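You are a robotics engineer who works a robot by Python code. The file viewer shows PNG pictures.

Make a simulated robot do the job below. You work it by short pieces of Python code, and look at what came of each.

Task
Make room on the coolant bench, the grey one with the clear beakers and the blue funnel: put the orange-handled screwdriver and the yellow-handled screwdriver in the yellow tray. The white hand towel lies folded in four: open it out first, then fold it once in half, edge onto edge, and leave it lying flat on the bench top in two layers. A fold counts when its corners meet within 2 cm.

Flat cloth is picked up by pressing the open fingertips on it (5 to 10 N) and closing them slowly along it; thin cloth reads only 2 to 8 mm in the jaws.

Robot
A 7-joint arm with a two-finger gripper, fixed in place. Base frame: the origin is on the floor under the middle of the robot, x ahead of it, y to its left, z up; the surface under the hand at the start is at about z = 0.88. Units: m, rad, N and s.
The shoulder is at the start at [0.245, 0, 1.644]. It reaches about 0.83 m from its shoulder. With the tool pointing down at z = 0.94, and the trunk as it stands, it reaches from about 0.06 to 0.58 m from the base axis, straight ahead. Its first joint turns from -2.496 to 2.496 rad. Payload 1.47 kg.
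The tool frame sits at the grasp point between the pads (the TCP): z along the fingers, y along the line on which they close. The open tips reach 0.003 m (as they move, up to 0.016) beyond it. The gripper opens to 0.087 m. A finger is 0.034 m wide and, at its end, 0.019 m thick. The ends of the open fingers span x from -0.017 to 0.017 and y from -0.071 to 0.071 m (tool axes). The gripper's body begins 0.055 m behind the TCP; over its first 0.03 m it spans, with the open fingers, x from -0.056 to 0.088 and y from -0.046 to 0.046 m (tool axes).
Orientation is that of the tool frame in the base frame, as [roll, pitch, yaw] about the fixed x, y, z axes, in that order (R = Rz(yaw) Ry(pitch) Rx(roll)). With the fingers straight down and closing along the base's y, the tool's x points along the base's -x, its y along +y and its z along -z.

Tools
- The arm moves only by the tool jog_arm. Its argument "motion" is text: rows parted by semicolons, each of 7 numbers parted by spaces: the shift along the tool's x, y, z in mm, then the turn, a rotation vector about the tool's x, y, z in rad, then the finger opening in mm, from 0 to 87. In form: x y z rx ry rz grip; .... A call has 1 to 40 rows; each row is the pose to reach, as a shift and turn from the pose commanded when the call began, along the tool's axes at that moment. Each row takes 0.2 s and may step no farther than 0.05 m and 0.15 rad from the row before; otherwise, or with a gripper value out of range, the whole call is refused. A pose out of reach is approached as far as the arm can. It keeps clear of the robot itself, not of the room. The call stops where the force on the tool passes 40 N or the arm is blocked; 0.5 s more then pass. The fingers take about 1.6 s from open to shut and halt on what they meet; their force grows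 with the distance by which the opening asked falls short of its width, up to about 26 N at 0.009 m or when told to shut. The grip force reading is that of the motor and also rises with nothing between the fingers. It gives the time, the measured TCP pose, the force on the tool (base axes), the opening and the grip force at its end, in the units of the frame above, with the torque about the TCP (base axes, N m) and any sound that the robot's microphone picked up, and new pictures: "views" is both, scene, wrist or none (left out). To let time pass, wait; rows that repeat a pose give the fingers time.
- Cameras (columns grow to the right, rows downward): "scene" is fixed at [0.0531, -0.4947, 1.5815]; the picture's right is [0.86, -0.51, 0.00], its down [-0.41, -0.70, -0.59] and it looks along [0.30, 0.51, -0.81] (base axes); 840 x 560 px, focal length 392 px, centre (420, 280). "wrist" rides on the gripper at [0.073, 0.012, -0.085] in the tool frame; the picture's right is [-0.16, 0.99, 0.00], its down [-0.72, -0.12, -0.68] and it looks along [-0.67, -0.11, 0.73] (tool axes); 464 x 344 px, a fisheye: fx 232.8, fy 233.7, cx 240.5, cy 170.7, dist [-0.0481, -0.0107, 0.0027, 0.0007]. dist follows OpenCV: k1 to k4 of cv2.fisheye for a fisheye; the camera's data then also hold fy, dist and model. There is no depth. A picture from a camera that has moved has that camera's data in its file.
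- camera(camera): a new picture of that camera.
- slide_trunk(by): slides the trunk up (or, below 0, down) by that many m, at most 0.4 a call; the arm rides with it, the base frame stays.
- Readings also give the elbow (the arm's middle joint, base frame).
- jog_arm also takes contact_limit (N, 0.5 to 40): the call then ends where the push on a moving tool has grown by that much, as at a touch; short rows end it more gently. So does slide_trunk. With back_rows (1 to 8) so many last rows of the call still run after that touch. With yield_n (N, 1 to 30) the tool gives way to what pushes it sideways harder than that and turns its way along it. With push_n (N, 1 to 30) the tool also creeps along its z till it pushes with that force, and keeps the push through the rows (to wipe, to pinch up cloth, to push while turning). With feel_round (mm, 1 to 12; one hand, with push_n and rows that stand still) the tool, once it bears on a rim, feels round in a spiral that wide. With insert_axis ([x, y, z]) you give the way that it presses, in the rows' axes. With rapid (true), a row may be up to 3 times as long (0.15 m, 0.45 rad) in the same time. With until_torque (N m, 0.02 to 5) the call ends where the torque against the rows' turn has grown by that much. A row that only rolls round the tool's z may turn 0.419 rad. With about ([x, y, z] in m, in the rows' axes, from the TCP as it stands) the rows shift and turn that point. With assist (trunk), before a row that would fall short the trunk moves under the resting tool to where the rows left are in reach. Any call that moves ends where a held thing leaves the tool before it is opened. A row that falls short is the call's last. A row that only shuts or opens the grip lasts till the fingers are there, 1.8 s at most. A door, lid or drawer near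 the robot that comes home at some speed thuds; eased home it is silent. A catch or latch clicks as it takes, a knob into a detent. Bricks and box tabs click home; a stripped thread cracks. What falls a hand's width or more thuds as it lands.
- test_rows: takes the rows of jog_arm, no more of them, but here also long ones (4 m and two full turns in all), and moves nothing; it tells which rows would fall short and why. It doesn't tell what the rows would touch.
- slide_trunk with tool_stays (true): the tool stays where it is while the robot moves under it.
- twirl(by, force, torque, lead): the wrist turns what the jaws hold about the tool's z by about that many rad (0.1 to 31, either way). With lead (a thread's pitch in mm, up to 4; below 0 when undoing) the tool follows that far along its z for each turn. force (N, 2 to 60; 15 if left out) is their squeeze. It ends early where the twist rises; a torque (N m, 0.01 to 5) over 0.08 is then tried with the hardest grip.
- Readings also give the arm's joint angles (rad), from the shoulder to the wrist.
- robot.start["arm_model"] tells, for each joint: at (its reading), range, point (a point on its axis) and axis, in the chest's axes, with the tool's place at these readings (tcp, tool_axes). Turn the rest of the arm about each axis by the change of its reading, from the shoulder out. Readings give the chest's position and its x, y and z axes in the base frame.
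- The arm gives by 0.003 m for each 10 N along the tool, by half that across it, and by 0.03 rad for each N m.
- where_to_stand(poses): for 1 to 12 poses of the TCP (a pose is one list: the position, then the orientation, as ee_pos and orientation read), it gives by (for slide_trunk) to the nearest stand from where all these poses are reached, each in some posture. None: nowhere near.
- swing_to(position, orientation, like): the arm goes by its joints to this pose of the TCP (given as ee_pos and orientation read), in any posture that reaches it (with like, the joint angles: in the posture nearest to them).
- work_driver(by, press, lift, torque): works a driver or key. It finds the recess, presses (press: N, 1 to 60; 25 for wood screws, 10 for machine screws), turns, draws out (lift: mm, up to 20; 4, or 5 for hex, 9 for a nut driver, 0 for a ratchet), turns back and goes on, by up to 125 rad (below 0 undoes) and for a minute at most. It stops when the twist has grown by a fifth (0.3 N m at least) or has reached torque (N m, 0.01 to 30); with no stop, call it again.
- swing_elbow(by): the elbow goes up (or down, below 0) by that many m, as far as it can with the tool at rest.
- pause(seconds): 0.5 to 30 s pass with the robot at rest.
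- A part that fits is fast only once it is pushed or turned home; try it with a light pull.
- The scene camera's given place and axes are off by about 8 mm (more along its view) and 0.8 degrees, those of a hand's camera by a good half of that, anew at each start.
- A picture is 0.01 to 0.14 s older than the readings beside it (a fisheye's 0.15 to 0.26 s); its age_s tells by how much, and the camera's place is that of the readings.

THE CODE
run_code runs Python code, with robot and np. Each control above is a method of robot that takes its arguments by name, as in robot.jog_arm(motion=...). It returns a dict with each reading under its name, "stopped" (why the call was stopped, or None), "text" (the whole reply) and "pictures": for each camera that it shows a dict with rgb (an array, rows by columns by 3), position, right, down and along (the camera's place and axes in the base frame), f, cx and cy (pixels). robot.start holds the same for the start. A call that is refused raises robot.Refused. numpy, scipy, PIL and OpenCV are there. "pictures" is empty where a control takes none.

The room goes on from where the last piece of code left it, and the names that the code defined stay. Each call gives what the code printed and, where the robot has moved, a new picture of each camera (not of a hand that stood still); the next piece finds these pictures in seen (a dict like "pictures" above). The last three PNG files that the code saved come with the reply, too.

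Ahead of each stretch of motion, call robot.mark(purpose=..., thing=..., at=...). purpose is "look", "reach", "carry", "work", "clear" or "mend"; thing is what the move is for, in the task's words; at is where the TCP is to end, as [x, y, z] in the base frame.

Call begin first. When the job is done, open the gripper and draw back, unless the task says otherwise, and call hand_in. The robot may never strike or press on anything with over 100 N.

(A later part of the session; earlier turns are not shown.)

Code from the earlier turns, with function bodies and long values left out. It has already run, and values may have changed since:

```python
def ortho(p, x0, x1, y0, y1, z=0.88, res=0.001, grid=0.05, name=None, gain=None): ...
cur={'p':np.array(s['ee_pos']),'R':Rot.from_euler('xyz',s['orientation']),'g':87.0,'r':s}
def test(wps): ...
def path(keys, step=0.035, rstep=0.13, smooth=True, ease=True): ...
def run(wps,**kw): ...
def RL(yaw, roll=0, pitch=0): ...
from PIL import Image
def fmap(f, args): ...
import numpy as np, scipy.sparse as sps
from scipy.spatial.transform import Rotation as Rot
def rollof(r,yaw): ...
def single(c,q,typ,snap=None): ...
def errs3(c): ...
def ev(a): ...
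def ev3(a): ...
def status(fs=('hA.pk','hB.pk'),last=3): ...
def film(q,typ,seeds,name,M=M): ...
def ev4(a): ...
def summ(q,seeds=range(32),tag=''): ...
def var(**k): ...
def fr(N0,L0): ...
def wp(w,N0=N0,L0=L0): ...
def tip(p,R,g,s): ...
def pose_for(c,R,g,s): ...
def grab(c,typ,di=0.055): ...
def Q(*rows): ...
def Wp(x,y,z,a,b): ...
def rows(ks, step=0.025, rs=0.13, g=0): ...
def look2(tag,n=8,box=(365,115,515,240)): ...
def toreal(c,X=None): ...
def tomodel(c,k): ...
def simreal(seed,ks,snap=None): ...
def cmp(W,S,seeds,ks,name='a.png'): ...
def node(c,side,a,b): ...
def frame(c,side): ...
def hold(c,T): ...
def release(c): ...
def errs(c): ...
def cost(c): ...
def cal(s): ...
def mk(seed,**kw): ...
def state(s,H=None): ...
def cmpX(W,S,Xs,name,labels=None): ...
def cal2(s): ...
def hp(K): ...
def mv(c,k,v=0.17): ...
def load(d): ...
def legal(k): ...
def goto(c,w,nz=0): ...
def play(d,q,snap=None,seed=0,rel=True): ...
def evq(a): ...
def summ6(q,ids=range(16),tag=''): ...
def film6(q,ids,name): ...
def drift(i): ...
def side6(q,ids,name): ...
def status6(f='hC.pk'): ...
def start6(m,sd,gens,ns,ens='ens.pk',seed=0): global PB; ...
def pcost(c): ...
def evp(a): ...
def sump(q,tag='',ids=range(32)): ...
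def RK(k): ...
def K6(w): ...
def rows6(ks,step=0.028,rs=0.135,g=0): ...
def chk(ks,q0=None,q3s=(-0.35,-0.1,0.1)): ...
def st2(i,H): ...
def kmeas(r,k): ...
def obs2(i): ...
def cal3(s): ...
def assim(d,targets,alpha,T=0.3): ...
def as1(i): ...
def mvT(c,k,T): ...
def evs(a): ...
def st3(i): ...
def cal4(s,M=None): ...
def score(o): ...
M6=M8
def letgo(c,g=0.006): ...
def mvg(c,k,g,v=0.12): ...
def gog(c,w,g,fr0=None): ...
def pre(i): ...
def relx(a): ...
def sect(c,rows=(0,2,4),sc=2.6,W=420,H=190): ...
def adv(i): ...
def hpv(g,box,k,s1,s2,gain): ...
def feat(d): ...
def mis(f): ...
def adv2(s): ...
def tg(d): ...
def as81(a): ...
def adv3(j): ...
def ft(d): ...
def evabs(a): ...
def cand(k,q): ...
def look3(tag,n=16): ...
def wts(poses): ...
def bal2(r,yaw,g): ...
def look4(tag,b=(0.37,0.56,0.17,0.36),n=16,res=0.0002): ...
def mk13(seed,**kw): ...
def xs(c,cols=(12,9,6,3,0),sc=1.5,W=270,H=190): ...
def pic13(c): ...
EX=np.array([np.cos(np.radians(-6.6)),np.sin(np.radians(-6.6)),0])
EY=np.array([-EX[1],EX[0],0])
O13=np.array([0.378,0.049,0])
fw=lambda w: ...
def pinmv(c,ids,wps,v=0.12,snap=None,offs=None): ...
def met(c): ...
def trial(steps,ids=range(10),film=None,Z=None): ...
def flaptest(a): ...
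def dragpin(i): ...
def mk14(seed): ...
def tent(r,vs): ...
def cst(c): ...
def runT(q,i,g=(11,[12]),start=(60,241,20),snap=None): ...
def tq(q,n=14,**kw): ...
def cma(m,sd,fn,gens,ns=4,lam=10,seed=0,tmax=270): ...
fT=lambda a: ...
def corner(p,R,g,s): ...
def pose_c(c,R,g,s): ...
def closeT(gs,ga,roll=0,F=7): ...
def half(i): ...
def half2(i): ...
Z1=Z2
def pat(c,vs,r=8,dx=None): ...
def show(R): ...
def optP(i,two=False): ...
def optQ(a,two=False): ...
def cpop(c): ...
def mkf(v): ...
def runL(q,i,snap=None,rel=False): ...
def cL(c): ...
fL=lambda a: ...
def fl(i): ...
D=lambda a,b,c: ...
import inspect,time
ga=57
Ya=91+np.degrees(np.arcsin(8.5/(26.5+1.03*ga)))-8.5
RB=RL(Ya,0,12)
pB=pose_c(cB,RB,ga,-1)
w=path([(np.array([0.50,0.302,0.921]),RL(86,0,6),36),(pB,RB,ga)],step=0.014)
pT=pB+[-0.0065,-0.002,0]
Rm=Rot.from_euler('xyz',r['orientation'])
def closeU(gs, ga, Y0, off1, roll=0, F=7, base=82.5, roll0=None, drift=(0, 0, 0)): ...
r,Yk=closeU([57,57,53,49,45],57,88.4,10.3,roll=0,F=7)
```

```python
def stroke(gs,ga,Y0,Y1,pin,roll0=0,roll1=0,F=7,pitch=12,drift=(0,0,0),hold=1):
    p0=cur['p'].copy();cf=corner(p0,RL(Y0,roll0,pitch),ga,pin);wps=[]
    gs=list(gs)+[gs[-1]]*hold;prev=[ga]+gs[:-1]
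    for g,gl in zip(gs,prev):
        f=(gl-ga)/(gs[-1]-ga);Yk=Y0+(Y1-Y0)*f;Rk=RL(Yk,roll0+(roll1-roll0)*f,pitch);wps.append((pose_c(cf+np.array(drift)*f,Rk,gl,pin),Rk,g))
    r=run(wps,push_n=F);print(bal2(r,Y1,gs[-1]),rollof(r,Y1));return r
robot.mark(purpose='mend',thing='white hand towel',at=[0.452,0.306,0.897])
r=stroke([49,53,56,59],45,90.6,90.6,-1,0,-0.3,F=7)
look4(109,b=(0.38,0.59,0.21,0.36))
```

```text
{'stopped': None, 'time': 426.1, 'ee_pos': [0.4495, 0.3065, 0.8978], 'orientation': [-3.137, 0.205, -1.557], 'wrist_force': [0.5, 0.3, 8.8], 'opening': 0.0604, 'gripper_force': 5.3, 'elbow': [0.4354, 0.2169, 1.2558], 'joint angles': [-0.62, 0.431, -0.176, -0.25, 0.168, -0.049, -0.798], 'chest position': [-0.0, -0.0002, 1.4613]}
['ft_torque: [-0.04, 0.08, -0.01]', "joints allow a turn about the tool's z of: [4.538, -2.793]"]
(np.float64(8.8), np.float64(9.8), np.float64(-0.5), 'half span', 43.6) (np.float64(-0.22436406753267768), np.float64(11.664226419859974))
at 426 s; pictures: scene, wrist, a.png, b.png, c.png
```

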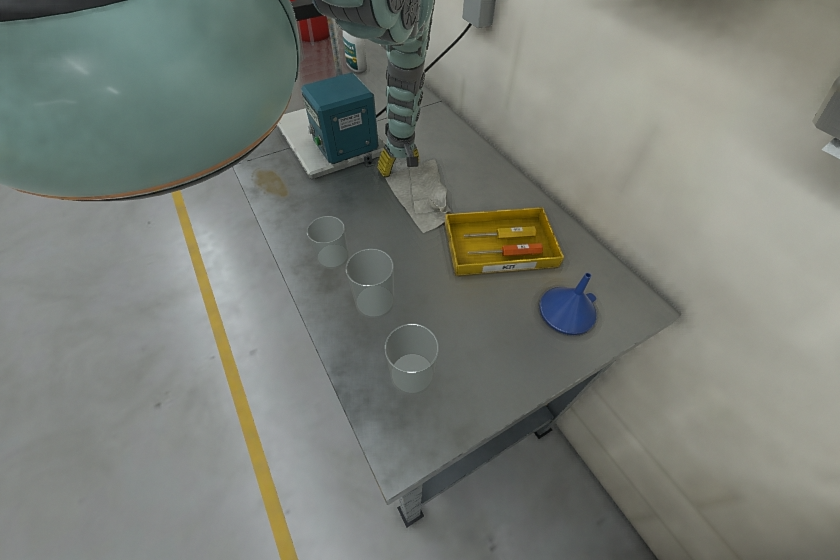

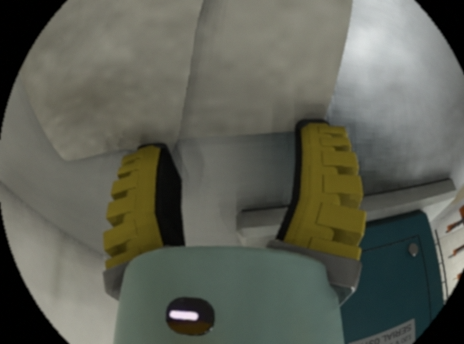

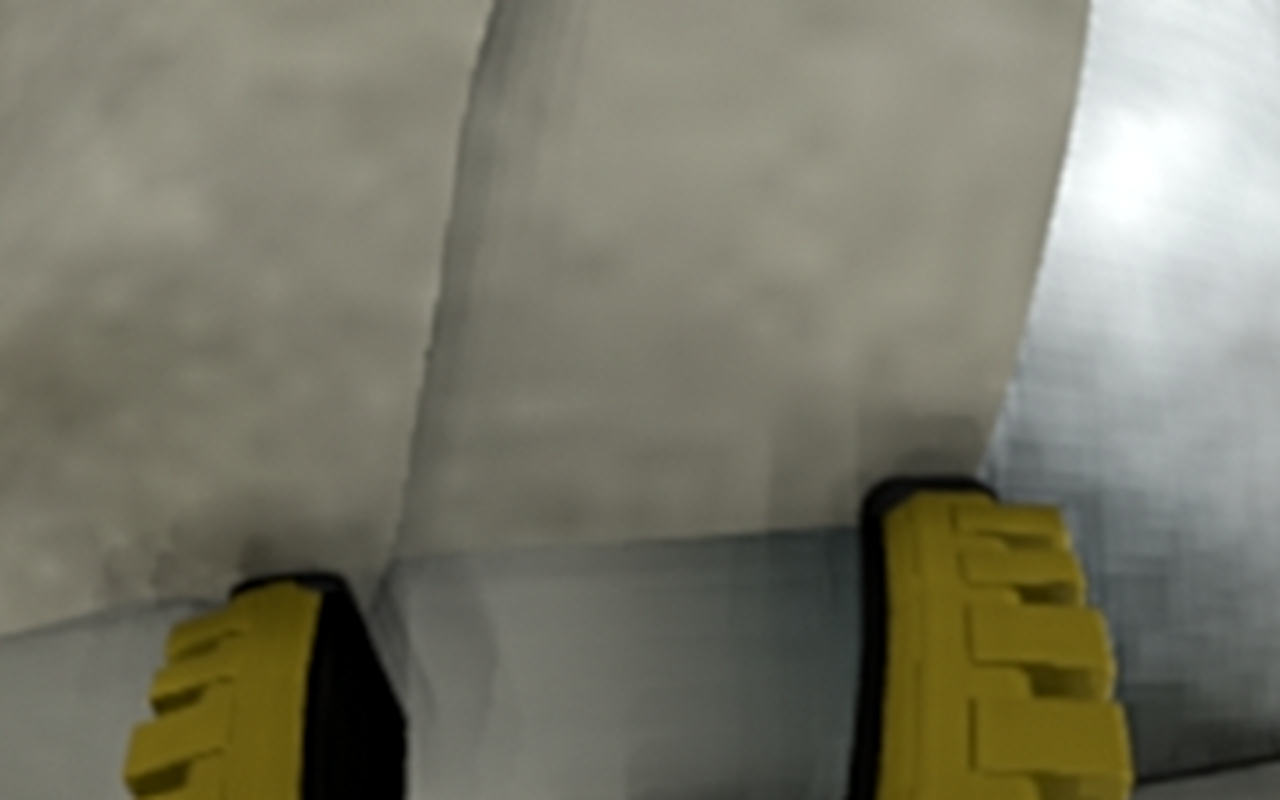

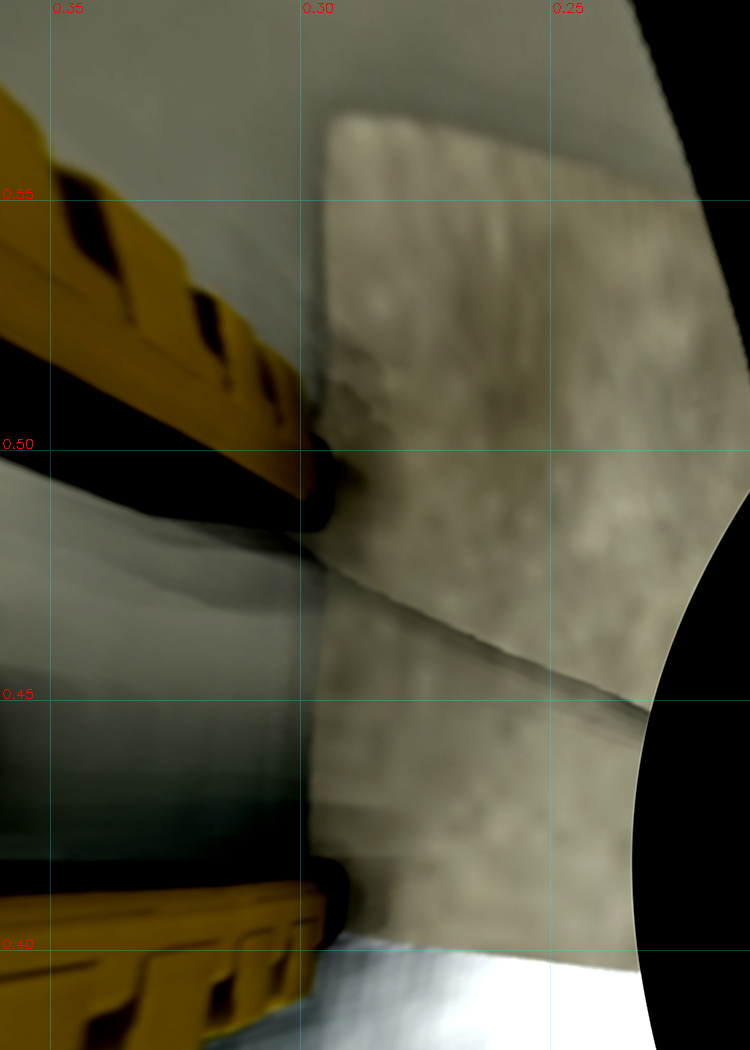

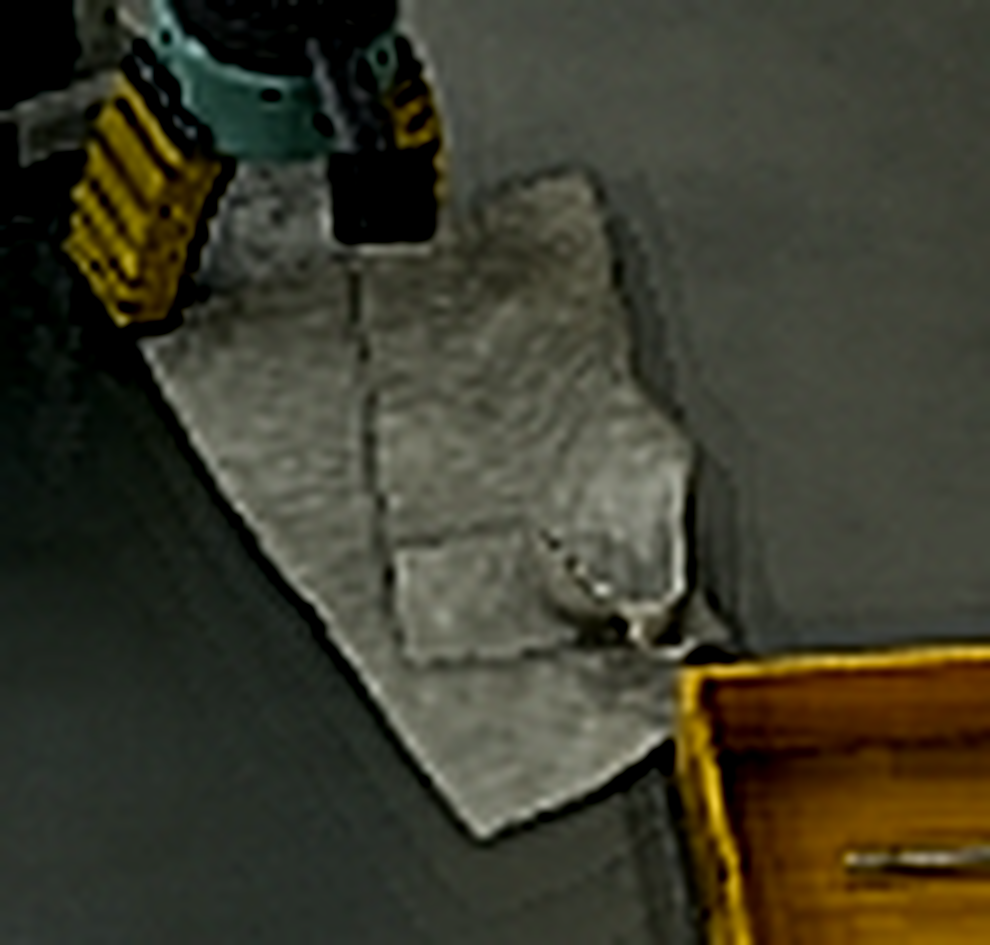

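```python
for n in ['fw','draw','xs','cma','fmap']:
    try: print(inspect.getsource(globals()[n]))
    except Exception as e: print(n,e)
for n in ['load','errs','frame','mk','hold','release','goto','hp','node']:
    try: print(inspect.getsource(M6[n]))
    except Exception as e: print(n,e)
c=M6['load'](Z1[0]);print(type(c),[k for k in c.__dict__],len(Z1))
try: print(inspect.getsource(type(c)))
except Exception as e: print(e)
import os;print(os.cpu_count(),os.listdir('.'))
```

```text
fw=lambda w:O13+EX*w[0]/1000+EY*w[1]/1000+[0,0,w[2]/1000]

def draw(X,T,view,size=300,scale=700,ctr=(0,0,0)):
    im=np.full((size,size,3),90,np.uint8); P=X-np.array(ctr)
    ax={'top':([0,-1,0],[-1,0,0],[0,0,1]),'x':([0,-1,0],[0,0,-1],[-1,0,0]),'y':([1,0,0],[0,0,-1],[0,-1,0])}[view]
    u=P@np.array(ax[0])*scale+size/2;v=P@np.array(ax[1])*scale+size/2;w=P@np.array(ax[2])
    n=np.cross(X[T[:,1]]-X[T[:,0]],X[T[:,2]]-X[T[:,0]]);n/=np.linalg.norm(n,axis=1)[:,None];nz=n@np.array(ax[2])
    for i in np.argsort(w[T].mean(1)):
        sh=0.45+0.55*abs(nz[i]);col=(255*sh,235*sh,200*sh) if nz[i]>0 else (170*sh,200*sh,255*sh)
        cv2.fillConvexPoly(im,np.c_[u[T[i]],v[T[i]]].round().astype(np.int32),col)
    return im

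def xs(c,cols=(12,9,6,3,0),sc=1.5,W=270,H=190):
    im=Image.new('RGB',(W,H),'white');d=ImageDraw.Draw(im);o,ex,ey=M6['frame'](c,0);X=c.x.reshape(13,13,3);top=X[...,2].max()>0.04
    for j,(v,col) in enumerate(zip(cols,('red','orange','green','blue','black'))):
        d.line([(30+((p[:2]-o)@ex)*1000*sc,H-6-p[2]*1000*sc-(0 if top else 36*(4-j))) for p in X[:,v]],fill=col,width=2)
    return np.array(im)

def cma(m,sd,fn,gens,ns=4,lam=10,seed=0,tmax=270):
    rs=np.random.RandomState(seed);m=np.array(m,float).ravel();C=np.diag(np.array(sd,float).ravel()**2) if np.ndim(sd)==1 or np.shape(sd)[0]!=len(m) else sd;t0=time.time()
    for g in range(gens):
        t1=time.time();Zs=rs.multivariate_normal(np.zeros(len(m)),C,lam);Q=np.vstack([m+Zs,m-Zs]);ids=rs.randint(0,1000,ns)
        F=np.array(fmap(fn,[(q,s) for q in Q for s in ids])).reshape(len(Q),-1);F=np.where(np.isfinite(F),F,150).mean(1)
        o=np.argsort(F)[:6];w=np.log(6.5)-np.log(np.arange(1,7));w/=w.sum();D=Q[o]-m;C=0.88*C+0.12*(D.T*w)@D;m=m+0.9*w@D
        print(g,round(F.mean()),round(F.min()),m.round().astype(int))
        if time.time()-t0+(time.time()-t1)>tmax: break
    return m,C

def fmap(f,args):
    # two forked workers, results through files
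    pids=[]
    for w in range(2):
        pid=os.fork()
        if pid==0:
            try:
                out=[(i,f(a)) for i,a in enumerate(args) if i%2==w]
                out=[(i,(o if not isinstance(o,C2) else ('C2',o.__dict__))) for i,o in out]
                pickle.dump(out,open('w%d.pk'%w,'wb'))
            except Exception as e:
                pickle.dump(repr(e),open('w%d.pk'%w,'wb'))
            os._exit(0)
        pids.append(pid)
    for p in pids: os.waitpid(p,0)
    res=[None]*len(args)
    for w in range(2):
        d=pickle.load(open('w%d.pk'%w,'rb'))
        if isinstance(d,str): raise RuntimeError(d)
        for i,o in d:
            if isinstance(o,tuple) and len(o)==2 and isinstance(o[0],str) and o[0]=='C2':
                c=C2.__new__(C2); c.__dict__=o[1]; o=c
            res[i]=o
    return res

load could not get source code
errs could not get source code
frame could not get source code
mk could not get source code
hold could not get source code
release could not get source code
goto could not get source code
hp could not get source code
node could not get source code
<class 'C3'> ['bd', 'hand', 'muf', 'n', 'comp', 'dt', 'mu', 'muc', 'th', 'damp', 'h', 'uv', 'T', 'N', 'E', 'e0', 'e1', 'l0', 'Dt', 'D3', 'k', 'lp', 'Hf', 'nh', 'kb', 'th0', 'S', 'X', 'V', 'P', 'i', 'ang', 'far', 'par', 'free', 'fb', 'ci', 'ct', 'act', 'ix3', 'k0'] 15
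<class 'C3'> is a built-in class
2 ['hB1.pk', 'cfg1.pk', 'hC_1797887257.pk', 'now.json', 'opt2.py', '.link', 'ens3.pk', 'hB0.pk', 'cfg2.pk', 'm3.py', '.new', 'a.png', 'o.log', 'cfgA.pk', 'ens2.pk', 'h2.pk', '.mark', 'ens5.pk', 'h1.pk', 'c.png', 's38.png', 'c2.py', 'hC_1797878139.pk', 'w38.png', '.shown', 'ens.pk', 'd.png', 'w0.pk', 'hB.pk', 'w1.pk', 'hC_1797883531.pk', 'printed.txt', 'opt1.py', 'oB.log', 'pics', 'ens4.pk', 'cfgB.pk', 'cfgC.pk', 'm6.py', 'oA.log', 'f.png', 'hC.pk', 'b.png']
at 426 s; pictures: none, as the robot has not moved
```

```python
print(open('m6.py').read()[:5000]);print(O13,EX,EY)
def mkS(i):
    c=runL([103,228,50, 105,228,75,108,226,60],i)
    ix=c.P.copy();x=c.x[ix].copy();t=x+EX*0.03+[0,0,0.0]
    c.run(0.4,lambda f:x+(t-x)*f);c.P=np.array([],int);c.run(0.6);return c
t0=time.time();cs=[mkS(i) for i in range(3)];print(time.time()-t0)
for c in cs: print(met(c))
Image.fromarray(np.hstack([pic13(c) for c in cs]+[pic13(M6['load'](Z1[0]))])).save('a.png')
Image.fromarray(ortho(S109,0.33,0.60,0.02,0.33,z=0.885,res=0.0003,gain=(30,170))).save('b.png')
```

```text
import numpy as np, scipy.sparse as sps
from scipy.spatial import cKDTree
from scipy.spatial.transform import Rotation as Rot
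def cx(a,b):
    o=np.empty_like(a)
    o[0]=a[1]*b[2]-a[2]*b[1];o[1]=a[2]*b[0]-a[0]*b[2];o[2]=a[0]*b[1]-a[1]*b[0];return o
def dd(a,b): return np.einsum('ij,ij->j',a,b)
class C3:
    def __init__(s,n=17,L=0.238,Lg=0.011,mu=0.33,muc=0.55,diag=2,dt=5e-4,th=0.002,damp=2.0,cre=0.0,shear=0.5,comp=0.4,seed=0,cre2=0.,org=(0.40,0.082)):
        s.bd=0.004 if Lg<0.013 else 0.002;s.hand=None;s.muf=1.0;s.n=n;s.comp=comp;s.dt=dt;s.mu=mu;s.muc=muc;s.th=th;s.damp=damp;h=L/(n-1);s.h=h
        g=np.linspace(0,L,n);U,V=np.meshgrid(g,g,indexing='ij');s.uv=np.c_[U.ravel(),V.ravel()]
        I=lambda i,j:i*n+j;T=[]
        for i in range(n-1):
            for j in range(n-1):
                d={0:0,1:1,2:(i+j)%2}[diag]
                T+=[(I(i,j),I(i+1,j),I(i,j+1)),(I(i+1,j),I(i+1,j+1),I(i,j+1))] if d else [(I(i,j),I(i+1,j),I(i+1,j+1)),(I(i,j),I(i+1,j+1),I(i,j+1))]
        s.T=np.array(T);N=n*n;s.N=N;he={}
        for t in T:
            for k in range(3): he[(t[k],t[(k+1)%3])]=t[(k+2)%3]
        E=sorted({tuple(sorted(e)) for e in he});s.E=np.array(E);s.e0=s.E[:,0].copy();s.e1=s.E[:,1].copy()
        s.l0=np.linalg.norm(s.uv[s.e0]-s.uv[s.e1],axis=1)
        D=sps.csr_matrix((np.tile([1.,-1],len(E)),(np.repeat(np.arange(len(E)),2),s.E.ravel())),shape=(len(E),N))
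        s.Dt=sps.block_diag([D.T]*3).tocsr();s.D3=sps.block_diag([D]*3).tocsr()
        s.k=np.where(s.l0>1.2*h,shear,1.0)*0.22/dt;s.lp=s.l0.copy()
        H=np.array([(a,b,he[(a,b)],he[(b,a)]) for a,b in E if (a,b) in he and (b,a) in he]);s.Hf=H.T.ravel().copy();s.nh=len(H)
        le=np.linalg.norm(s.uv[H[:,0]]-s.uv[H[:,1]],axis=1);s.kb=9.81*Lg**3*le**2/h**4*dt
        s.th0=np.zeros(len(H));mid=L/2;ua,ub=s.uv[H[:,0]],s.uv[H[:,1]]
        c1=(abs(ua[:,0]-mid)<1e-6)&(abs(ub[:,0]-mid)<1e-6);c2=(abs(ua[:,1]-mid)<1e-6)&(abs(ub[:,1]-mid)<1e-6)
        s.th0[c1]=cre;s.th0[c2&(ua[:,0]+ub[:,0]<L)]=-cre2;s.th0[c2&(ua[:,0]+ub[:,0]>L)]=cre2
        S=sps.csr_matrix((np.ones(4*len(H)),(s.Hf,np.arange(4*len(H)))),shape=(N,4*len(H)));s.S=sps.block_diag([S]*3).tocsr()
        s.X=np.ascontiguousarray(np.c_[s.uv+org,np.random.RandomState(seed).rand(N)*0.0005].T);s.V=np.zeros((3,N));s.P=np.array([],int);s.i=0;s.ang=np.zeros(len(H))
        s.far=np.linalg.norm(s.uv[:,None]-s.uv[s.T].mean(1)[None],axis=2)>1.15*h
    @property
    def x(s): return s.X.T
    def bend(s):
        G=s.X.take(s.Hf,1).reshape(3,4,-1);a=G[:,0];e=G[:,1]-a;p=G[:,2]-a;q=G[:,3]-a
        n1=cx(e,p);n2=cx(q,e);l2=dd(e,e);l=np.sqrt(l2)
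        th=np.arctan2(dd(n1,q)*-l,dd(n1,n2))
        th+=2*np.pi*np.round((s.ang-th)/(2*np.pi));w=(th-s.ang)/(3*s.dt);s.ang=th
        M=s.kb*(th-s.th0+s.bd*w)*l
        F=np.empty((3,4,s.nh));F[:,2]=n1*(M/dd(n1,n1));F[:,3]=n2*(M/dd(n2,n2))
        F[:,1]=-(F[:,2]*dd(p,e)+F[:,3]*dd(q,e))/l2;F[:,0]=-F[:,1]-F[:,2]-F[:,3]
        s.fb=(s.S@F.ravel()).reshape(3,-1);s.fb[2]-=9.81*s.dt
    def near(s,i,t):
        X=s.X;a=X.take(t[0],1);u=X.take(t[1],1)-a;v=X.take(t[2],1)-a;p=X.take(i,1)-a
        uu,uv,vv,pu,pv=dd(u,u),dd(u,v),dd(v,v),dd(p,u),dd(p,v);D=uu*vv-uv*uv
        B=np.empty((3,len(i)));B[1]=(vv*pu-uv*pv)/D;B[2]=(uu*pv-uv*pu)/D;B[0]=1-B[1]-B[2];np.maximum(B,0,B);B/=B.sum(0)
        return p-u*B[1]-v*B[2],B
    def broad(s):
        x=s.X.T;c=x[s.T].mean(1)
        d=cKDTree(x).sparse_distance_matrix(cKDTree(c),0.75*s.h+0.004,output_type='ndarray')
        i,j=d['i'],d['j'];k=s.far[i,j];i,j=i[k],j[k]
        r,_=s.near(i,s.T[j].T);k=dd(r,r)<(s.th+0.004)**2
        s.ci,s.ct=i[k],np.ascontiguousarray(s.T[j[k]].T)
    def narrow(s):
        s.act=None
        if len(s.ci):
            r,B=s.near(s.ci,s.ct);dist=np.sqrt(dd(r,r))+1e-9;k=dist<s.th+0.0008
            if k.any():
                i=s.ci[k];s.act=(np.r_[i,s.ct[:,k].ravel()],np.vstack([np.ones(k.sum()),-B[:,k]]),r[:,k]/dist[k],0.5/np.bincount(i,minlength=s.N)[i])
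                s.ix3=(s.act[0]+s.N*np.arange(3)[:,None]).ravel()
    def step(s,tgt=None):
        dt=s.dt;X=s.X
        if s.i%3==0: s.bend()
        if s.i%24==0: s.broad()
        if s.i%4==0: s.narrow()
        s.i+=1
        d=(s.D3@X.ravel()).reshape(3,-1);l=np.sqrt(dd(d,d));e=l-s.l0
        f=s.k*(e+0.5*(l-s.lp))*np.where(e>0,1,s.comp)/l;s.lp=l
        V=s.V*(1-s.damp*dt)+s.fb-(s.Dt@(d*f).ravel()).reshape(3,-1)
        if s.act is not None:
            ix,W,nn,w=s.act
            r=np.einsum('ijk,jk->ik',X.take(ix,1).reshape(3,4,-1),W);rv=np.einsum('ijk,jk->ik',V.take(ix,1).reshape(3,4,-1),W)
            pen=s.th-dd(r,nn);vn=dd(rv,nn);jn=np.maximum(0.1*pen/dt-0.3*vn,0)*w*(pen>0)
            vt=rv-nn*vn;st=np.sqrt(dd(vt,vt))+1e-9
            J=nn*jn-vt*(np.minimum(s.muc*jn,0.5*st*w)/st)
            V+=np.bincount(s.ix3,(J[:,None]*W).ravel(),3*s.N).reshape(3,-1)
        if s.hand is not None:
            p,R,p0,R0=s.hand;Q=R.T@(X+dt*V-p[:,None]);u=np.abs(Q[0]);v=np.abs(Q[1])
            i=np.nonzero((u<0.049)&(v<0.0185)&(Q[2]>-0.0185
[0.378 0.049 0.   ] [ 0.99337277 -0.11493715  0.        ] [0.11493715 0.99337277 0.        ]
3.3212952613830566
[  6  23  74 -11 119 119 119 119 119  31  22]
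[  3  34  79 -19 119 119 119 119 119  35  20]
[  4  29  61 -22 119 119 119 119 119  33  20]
at 426 s; pictures: a.png, b.png
```

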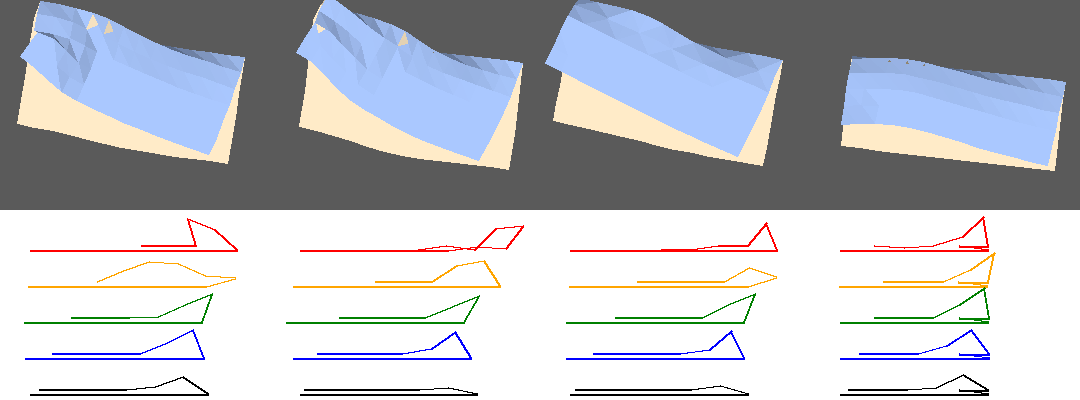

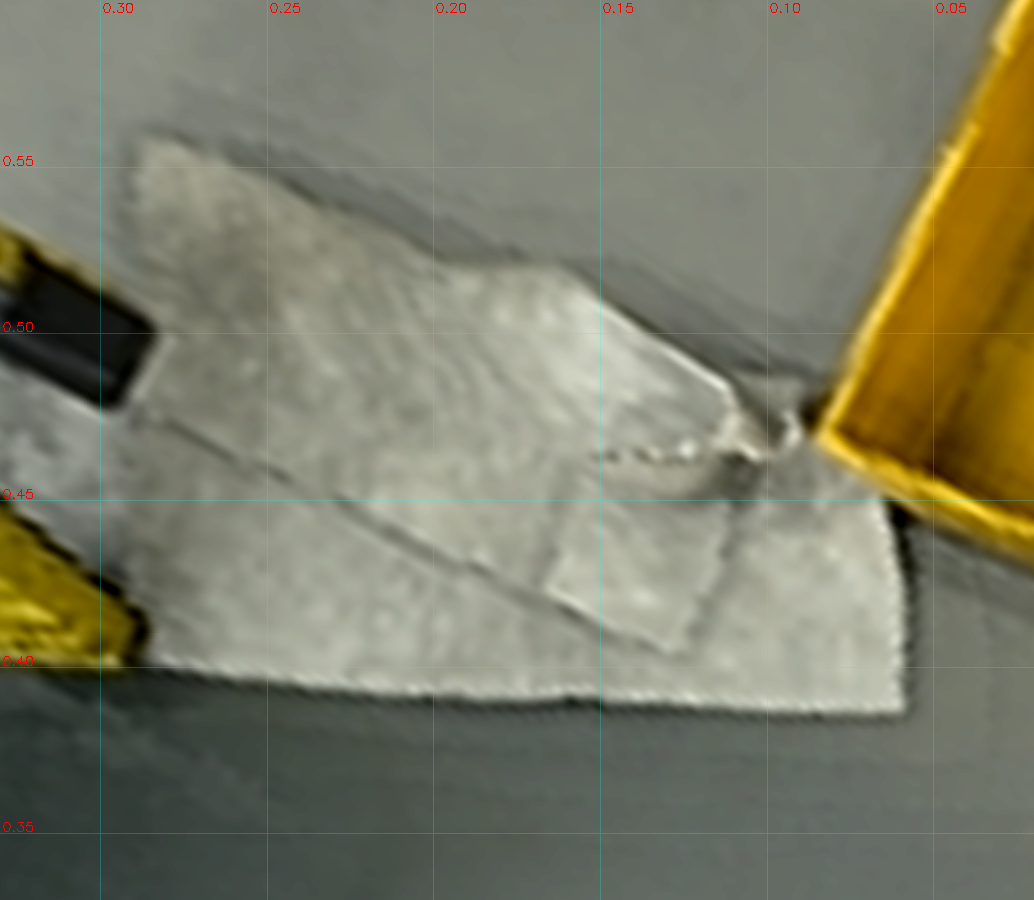

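```python
def mkS2(i):
    rs=np.random.RandomState(i);c0=M6['load'](Z1[i%len(Z1)])
    c=M6['C3'](n=13,Lg=rs.uniform(0.0115,0.0145),mu=c0.mu,muc=c0.muc*rs.uniform(0.9,1.3),diag=i%3,dt=c0.dt,th=c0.th,seed=i)
    X=np.zeros((13,13,3));h=19.83
    for v in range(13):
        f=np.interp(v,[0,3,12],[5.9,6.3,8.0])
        for r in range(13):
            if r<=f: w=(r*h,v*h,0)
            else:
                d=(r-f)*h;sh=np.interp(v,[0,12],[0.17,0.13]);w=(f*h-d*np.sqrt(1-sh*sh),v*h+d*sh,min(d*0.8,9 if d<30 else 5))
            X[r,v]=fw(w)
    c.X=np.ascontiguousarray(X.reshape(-1,3).T);c.ang=np.zeros(c.nh);c.bend()
    c.ang=np.where(c.ang*np.sign(np.sum(c.ang[abs(c.ang)>1]))<-2.2,c.ang+2*np.pi*np.sign(np.sum(c.ang[abs(c.ang)>1])),c.ang)
    d=(c.D3@c.X.ravel()).reshape(3,-1);c.lp=np.sqrt((d*d).sum(0));dm=c.damp;c.damp=150
    ix=np.array([12*13+12,8*13+12,12*13+2,0,12]);c.P=ix;x=c.x[ix].copy();t=np.array([fw((77,248,3)),fw((158,238,2)),fw((16,66,4)),fw((0,0,0)),fw((0,238,0))])
    c.run(0.4,lambda f:x+(t-x)*min(1,1.5*f));c.damp=dm;c.run(0.2,lambda f:t);c.P=np.array([],int);c.run(0.4);return c
t0=time.time();cs=[mkS2(i) for i in range(6)];print(time.time()-t0,cs[0].mu,cs[0].muc,cs[0].th,cs[0].dt)
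for c in cs: print(met(c))
Image.fromarray(np.hstack([pic13(c) for c in cs])).save('a.png')
```

```text
2.627162456512451 0.29064677818657586 1.1154875214016742 0.0025 0.0004
[ 13  31  81 -21 119 119 119 119 118  47  20]
[ 12  28  78 -19 119 119 119 119 119  45  20]
[  9  33  81 -21 119 119 119 119 118  45  20]
[ 13  31  81 -21 119 119 119 119 118  46  20]
[ 14  28  78 -19 119 119 119 119 119  46  21]
[  9  32  81 -21 119 119 119 119 118  45  20]
at 426 s; pictures: a.png
```

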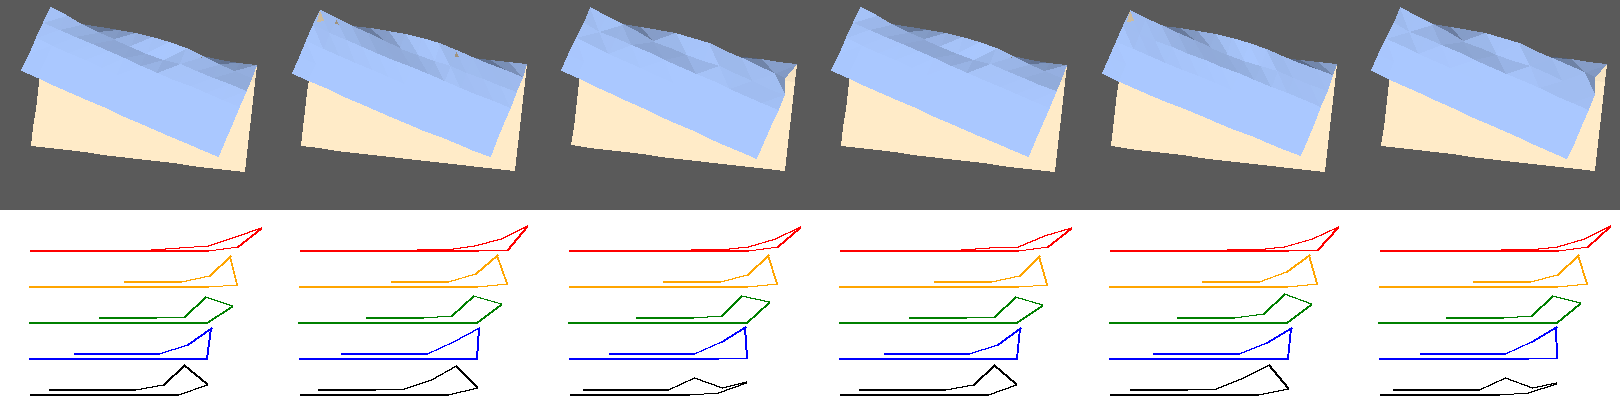

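```python
import pickle,copy
Z2=[pickle.dumps(c.__dict__) for c in cs]
def ld2(i):
    c=M6['C3'].__new__(M6['C3']);c.__dict__=pickle.loads(Z2[i%len(Z2)]);return c
def carry11(W,i,row=11,va=22,snap=None,muc=None):
    c=ld2(i);rs=np.random.RandomState(i+7)
    if muc: c.muc=muc
    ix=np.array([row*13+12,(row-1)*13+12,(row+1)*13+12]);c.P=ix;x=c.x[ix].copy()
    def tg(w):
        a=np.radians(w[3]);v=np.radians(va)   # w[3]>0: fingers point backward
        o=[(0,0,0),(19.8*np.sin(a+v),0,-19.8*np.cos(a+v)),(19.8*np.sin(a-v),0,-19.8*np.cos(a-v))]
        t=np.array([fw(np.array(w[:3])+np.array(k)) for k in o]);t[:,2]=np.maximum(t[:,2],0.003);return t
    W=np.array(W,float);W[1:,:3]+=rs.randn(3)*[2,2,1.5]
    for w in W:
        t=tg(w);x0=x.copy();c.run(0.1+np.linalg.norm(t[0]-x0[0])/0.1,lambda f:x0+(t-x0)*(f*f*(3-2*f)*0.5+0.5*f));x=t;snap and snap(c)
    c.run(0.15,lambda f:x);c.P=np.array([],int);c.run(0.5);snap and snap(c);return c
def ev(Ws,**kw):
    R=fmap(lambda a:met(carry11(Ws[a[0]],a[1],**kw)),[(k,i) for k in range(len(Ws)) for i in range(6)])
    R=np.array(R).reshape(len(Ws),6,-1)
    for k,M in enumerate(R): print(k,'Tx',M[:,2],'Ty',M[:,3],'Rx',M[:,0],'Ry',M[:,1].mean().round(),'r6L',M[:,4],'mid',M[:,9],'z',M[:,10])
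s=(105,250,22,0)
Ws=[[s,(95,245,h*0.7,5),(70,240,h,15),(40,238,h*0.8,25),(xe,240,28,30)] for h in (45,65,85) for xe in (18,8)]
t0=time.time();ev(Ws);print(time.time()-t0)
ims=[];carry11(Ws[2],0,snap=lambda c:ims.append(pic13(c)));Image.fromarray(np.hstack(ims)).save('a.png')
```

```text
0 Tx [63 23 28 45 44 42] Ty [-16  -4 -10  -6  -4 -12] Rx [14  8  4 12 15  7] Ry 14.0 r6L [119 119 119 119 119 119] mid [37 12 16 36 24 25] z [22 17 20 20 20 20]
1 Tx [46  7 36 34 44 42] Ty [-4 -1 -9  2 -3 -8] Rx [13  7  2 11 15  5] Ry 14.0 r6L [119 119 119 119 119 119] mid [37  7 16 34 23 23] z [20 12 19 24 20 20]
2 Tx [42 24 34 22 39 43] Ty [  1  -3   3   6 -11   4] Rx [10  1  1  7 10  2] Ry 22.0 r6L [119 119 119 119 119 119] mid [40  6 27 41 24 28] z [24 17 22 25 20 20]
3 Tx [42 17 27 20 34 54] Ty [ -1   1  13  18 -10 -10] Rx [9 0 0 6 9 1] Ry 20.0 r6L [119 119 119 119 119 119] mid [40  0 26 39 21 26] z [24 20 25 30 20 20]
4 Tx [11 19 14 16 26 24] Ty [12  3  9  8  0 -7] Rx [ 7  0 -1  4  3  1] Ry 22.0 r6L [119 119 119 119 119 119] mid [46  0 30 45 21 14] z [27 21 30 26 20 19]
5 Tx [10 19 12 12 27 22] Ty [12  4  9  3 -8 -3] Rx [ 5  0 -3  4  2  0] Ry 22.0 r6L [119 119 119 119 119 119] mid [44  0 30 39 15 11] z [27 21 30 28 20 18]
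30.13156819343567
at 426 s; pictures: a.png
```

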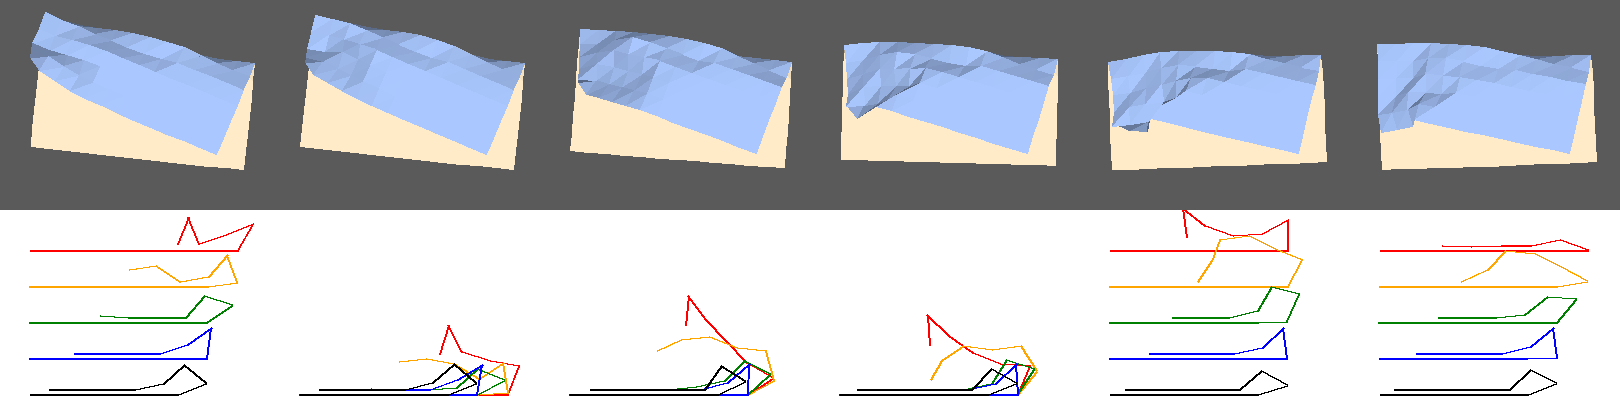

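```python
g2=20;Y2=76.5;RP=RL(Y2,-2.5,7)
cF=np.array([0.479,0.2985,0.8835+0.010])
pP=pose_c(cF,RP,g2,1);print(pP,corner(pP,RP,g2,-1))
p0=cur['p'].copy()
w=path([(p0+[0,0,0.014],cur['R'],58),(0.5*(p0+pP)+[0,0,0.013],RL(83,-1,9),38),(pP,RP,g2)],step=0.012)
print(test(w))
robot.mark(purpose='reach',thing='white hand towel',at=[round(float(v),3) for v in pP])
r=run(w+[w[-1]])
Rm=Rot.from_euler('xyz',r['orientation'])
print(corner(r['ee_pos'],Rm,r['opening']*1000,-1),corner(r['ee_pos'],Rm,r['opening']*1000,1),r['opening'])
look4(110,b=(0.38,0.59,0.21,0.36))
```

```text
[0.50456918 0.30765429 0.91289401] [0.52475503 0.28751519 0.89555447]
every row is in reach
{'stopped': 'stopped in row 3: the held thing left the tool; the commanded pose is now the measured one', 'time': 427.1, 'ee_pos': [0.4529, 0.3054, 0.9052], 'orientation': [-3.137, 0.205, -1.561], 'wrist_force': [0.4, -0.3, 0.9], 'opening': 0.0483, 'gripper_force': 3.9, 'elbow': [0.439, 0.2188, 1.2641], 'joint angles': [-0.59, 0.445, -0.195, -0.262, 0.18, -0.047, -0.792], 'chest position': [-0.0003, -0.0003, 1.4612]}
['ft_torque: [0.0, 0.03, 0.0]', "joints allow a turn about the tool's z of: [4.712, -2.793]", 'stopped in row 3: the held thing left the tool; the commanded pose is now the measured one']
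[0.49122105 0.29186699 0.88857916] [0.41497581 0.29119133 0.88823631] 0.0483
at 427 s; pictures: scene, wrist, a.png, b.png, c.png
```

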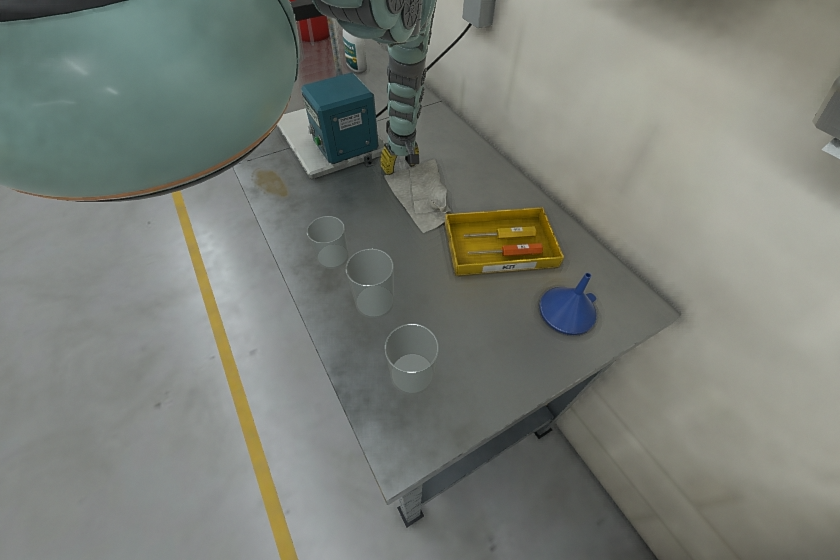

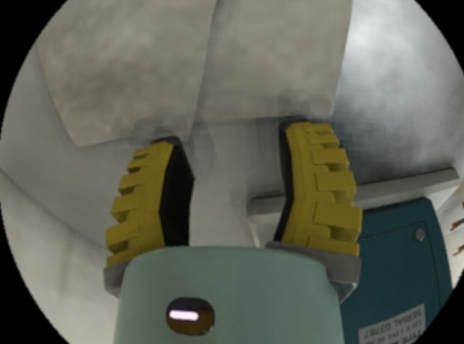

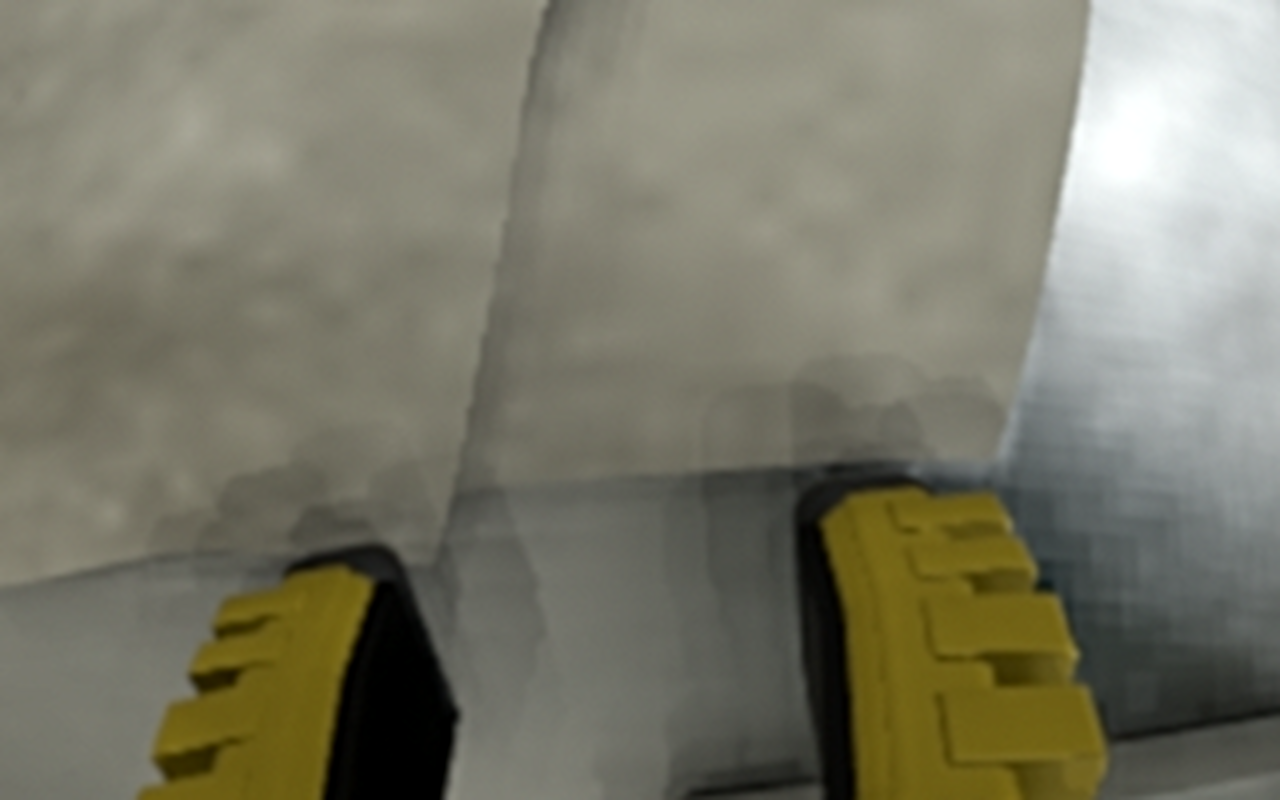

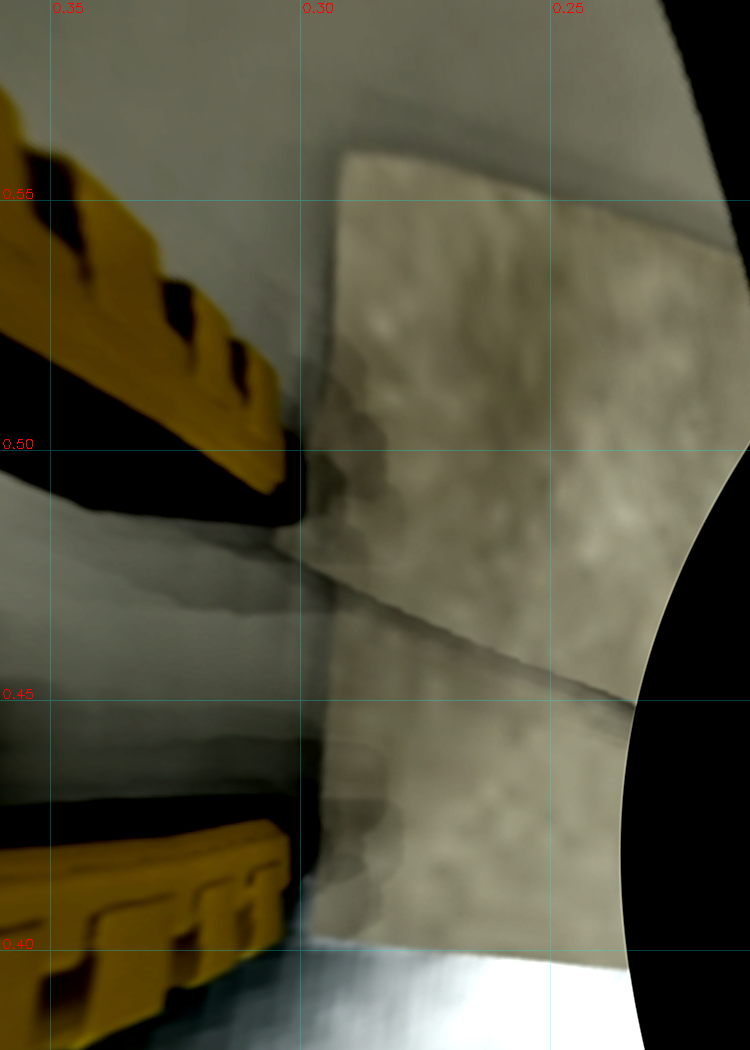

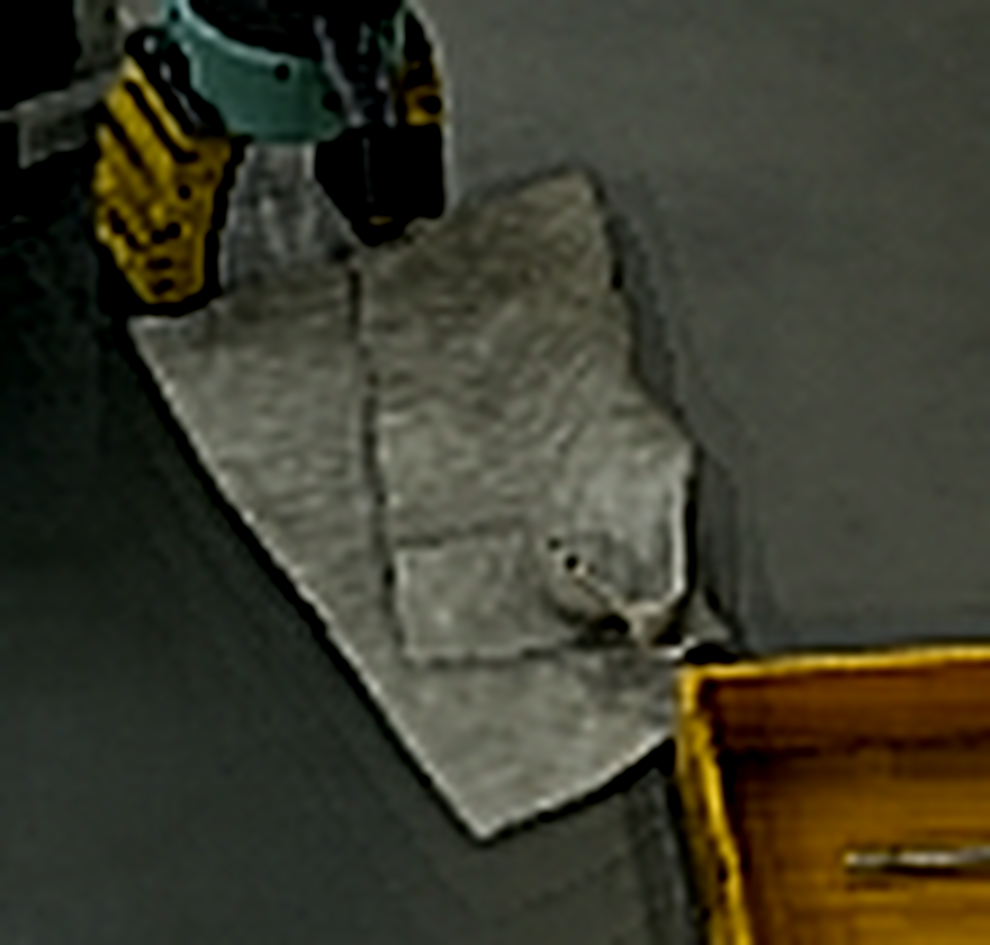

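```python
cF=np.array([0.4765,0.2965,0.8835+0.008]);Y2=77;RP=RL(Y2,-2.5,7)
pP=pose_c(cF,RP,g2,1);print(pP,corner(pP,RP,g2,-1))
p0=cur['p'].copy();cur['g']=47
w=path([(0.65*p0+0.35*pP+[0,0.002,0.007],RL(86,-1,10),36),(pP+[-0.008,0,0.002],RL(78,-2.3,7),22),(pP,RP,g2)],step=0.012)
r=run(w+[w[-1]])
Rm=Rot.from_euler('xyz',r['orientation'])
print(corner(r['ee_pos'],Rm,r['opening']*1000,-1),corner(r['ee_pos'],Rm,r['opening']*1000,1),r['opening'])
look4(111,b=(0.42,0.58,0.24,0.36),res=0.00015)
```

```text
[0.50198832 0.30587707 0.91089401] [0.52234915 0.28591489 0.89355447]
{'stopped': None, 'time': 428.8, 'ee_pos': [0.5019, 0.3067, 0.9108], 'orientation': [-3.1, 0.126, -1.795], 'wrist_force': [-0.3, -0.6, 0.2], 'opening': 0.0222, 'gripper_force': 4.9, 'elbow': [0.4389, 0.2286, 1.2614], 'joint angles': [-0.915, 0.431, 0.031, -0.195, 0.103, -0.127, -0.583], 'chest position': [-0.0003, -0.0004, 1.4613]}
['ft_torque: [0.0, -0.04, 0.02]', "joints allow a turn about the tool's z of: [3.84, -2.793]"]
[0.52328637 0.28650017 0.89346042] [0.47525491 0.29771772 0.89142402] 0.0222
at 429 s; pictures: scene, wrist, a.png, b.png, c.png
```

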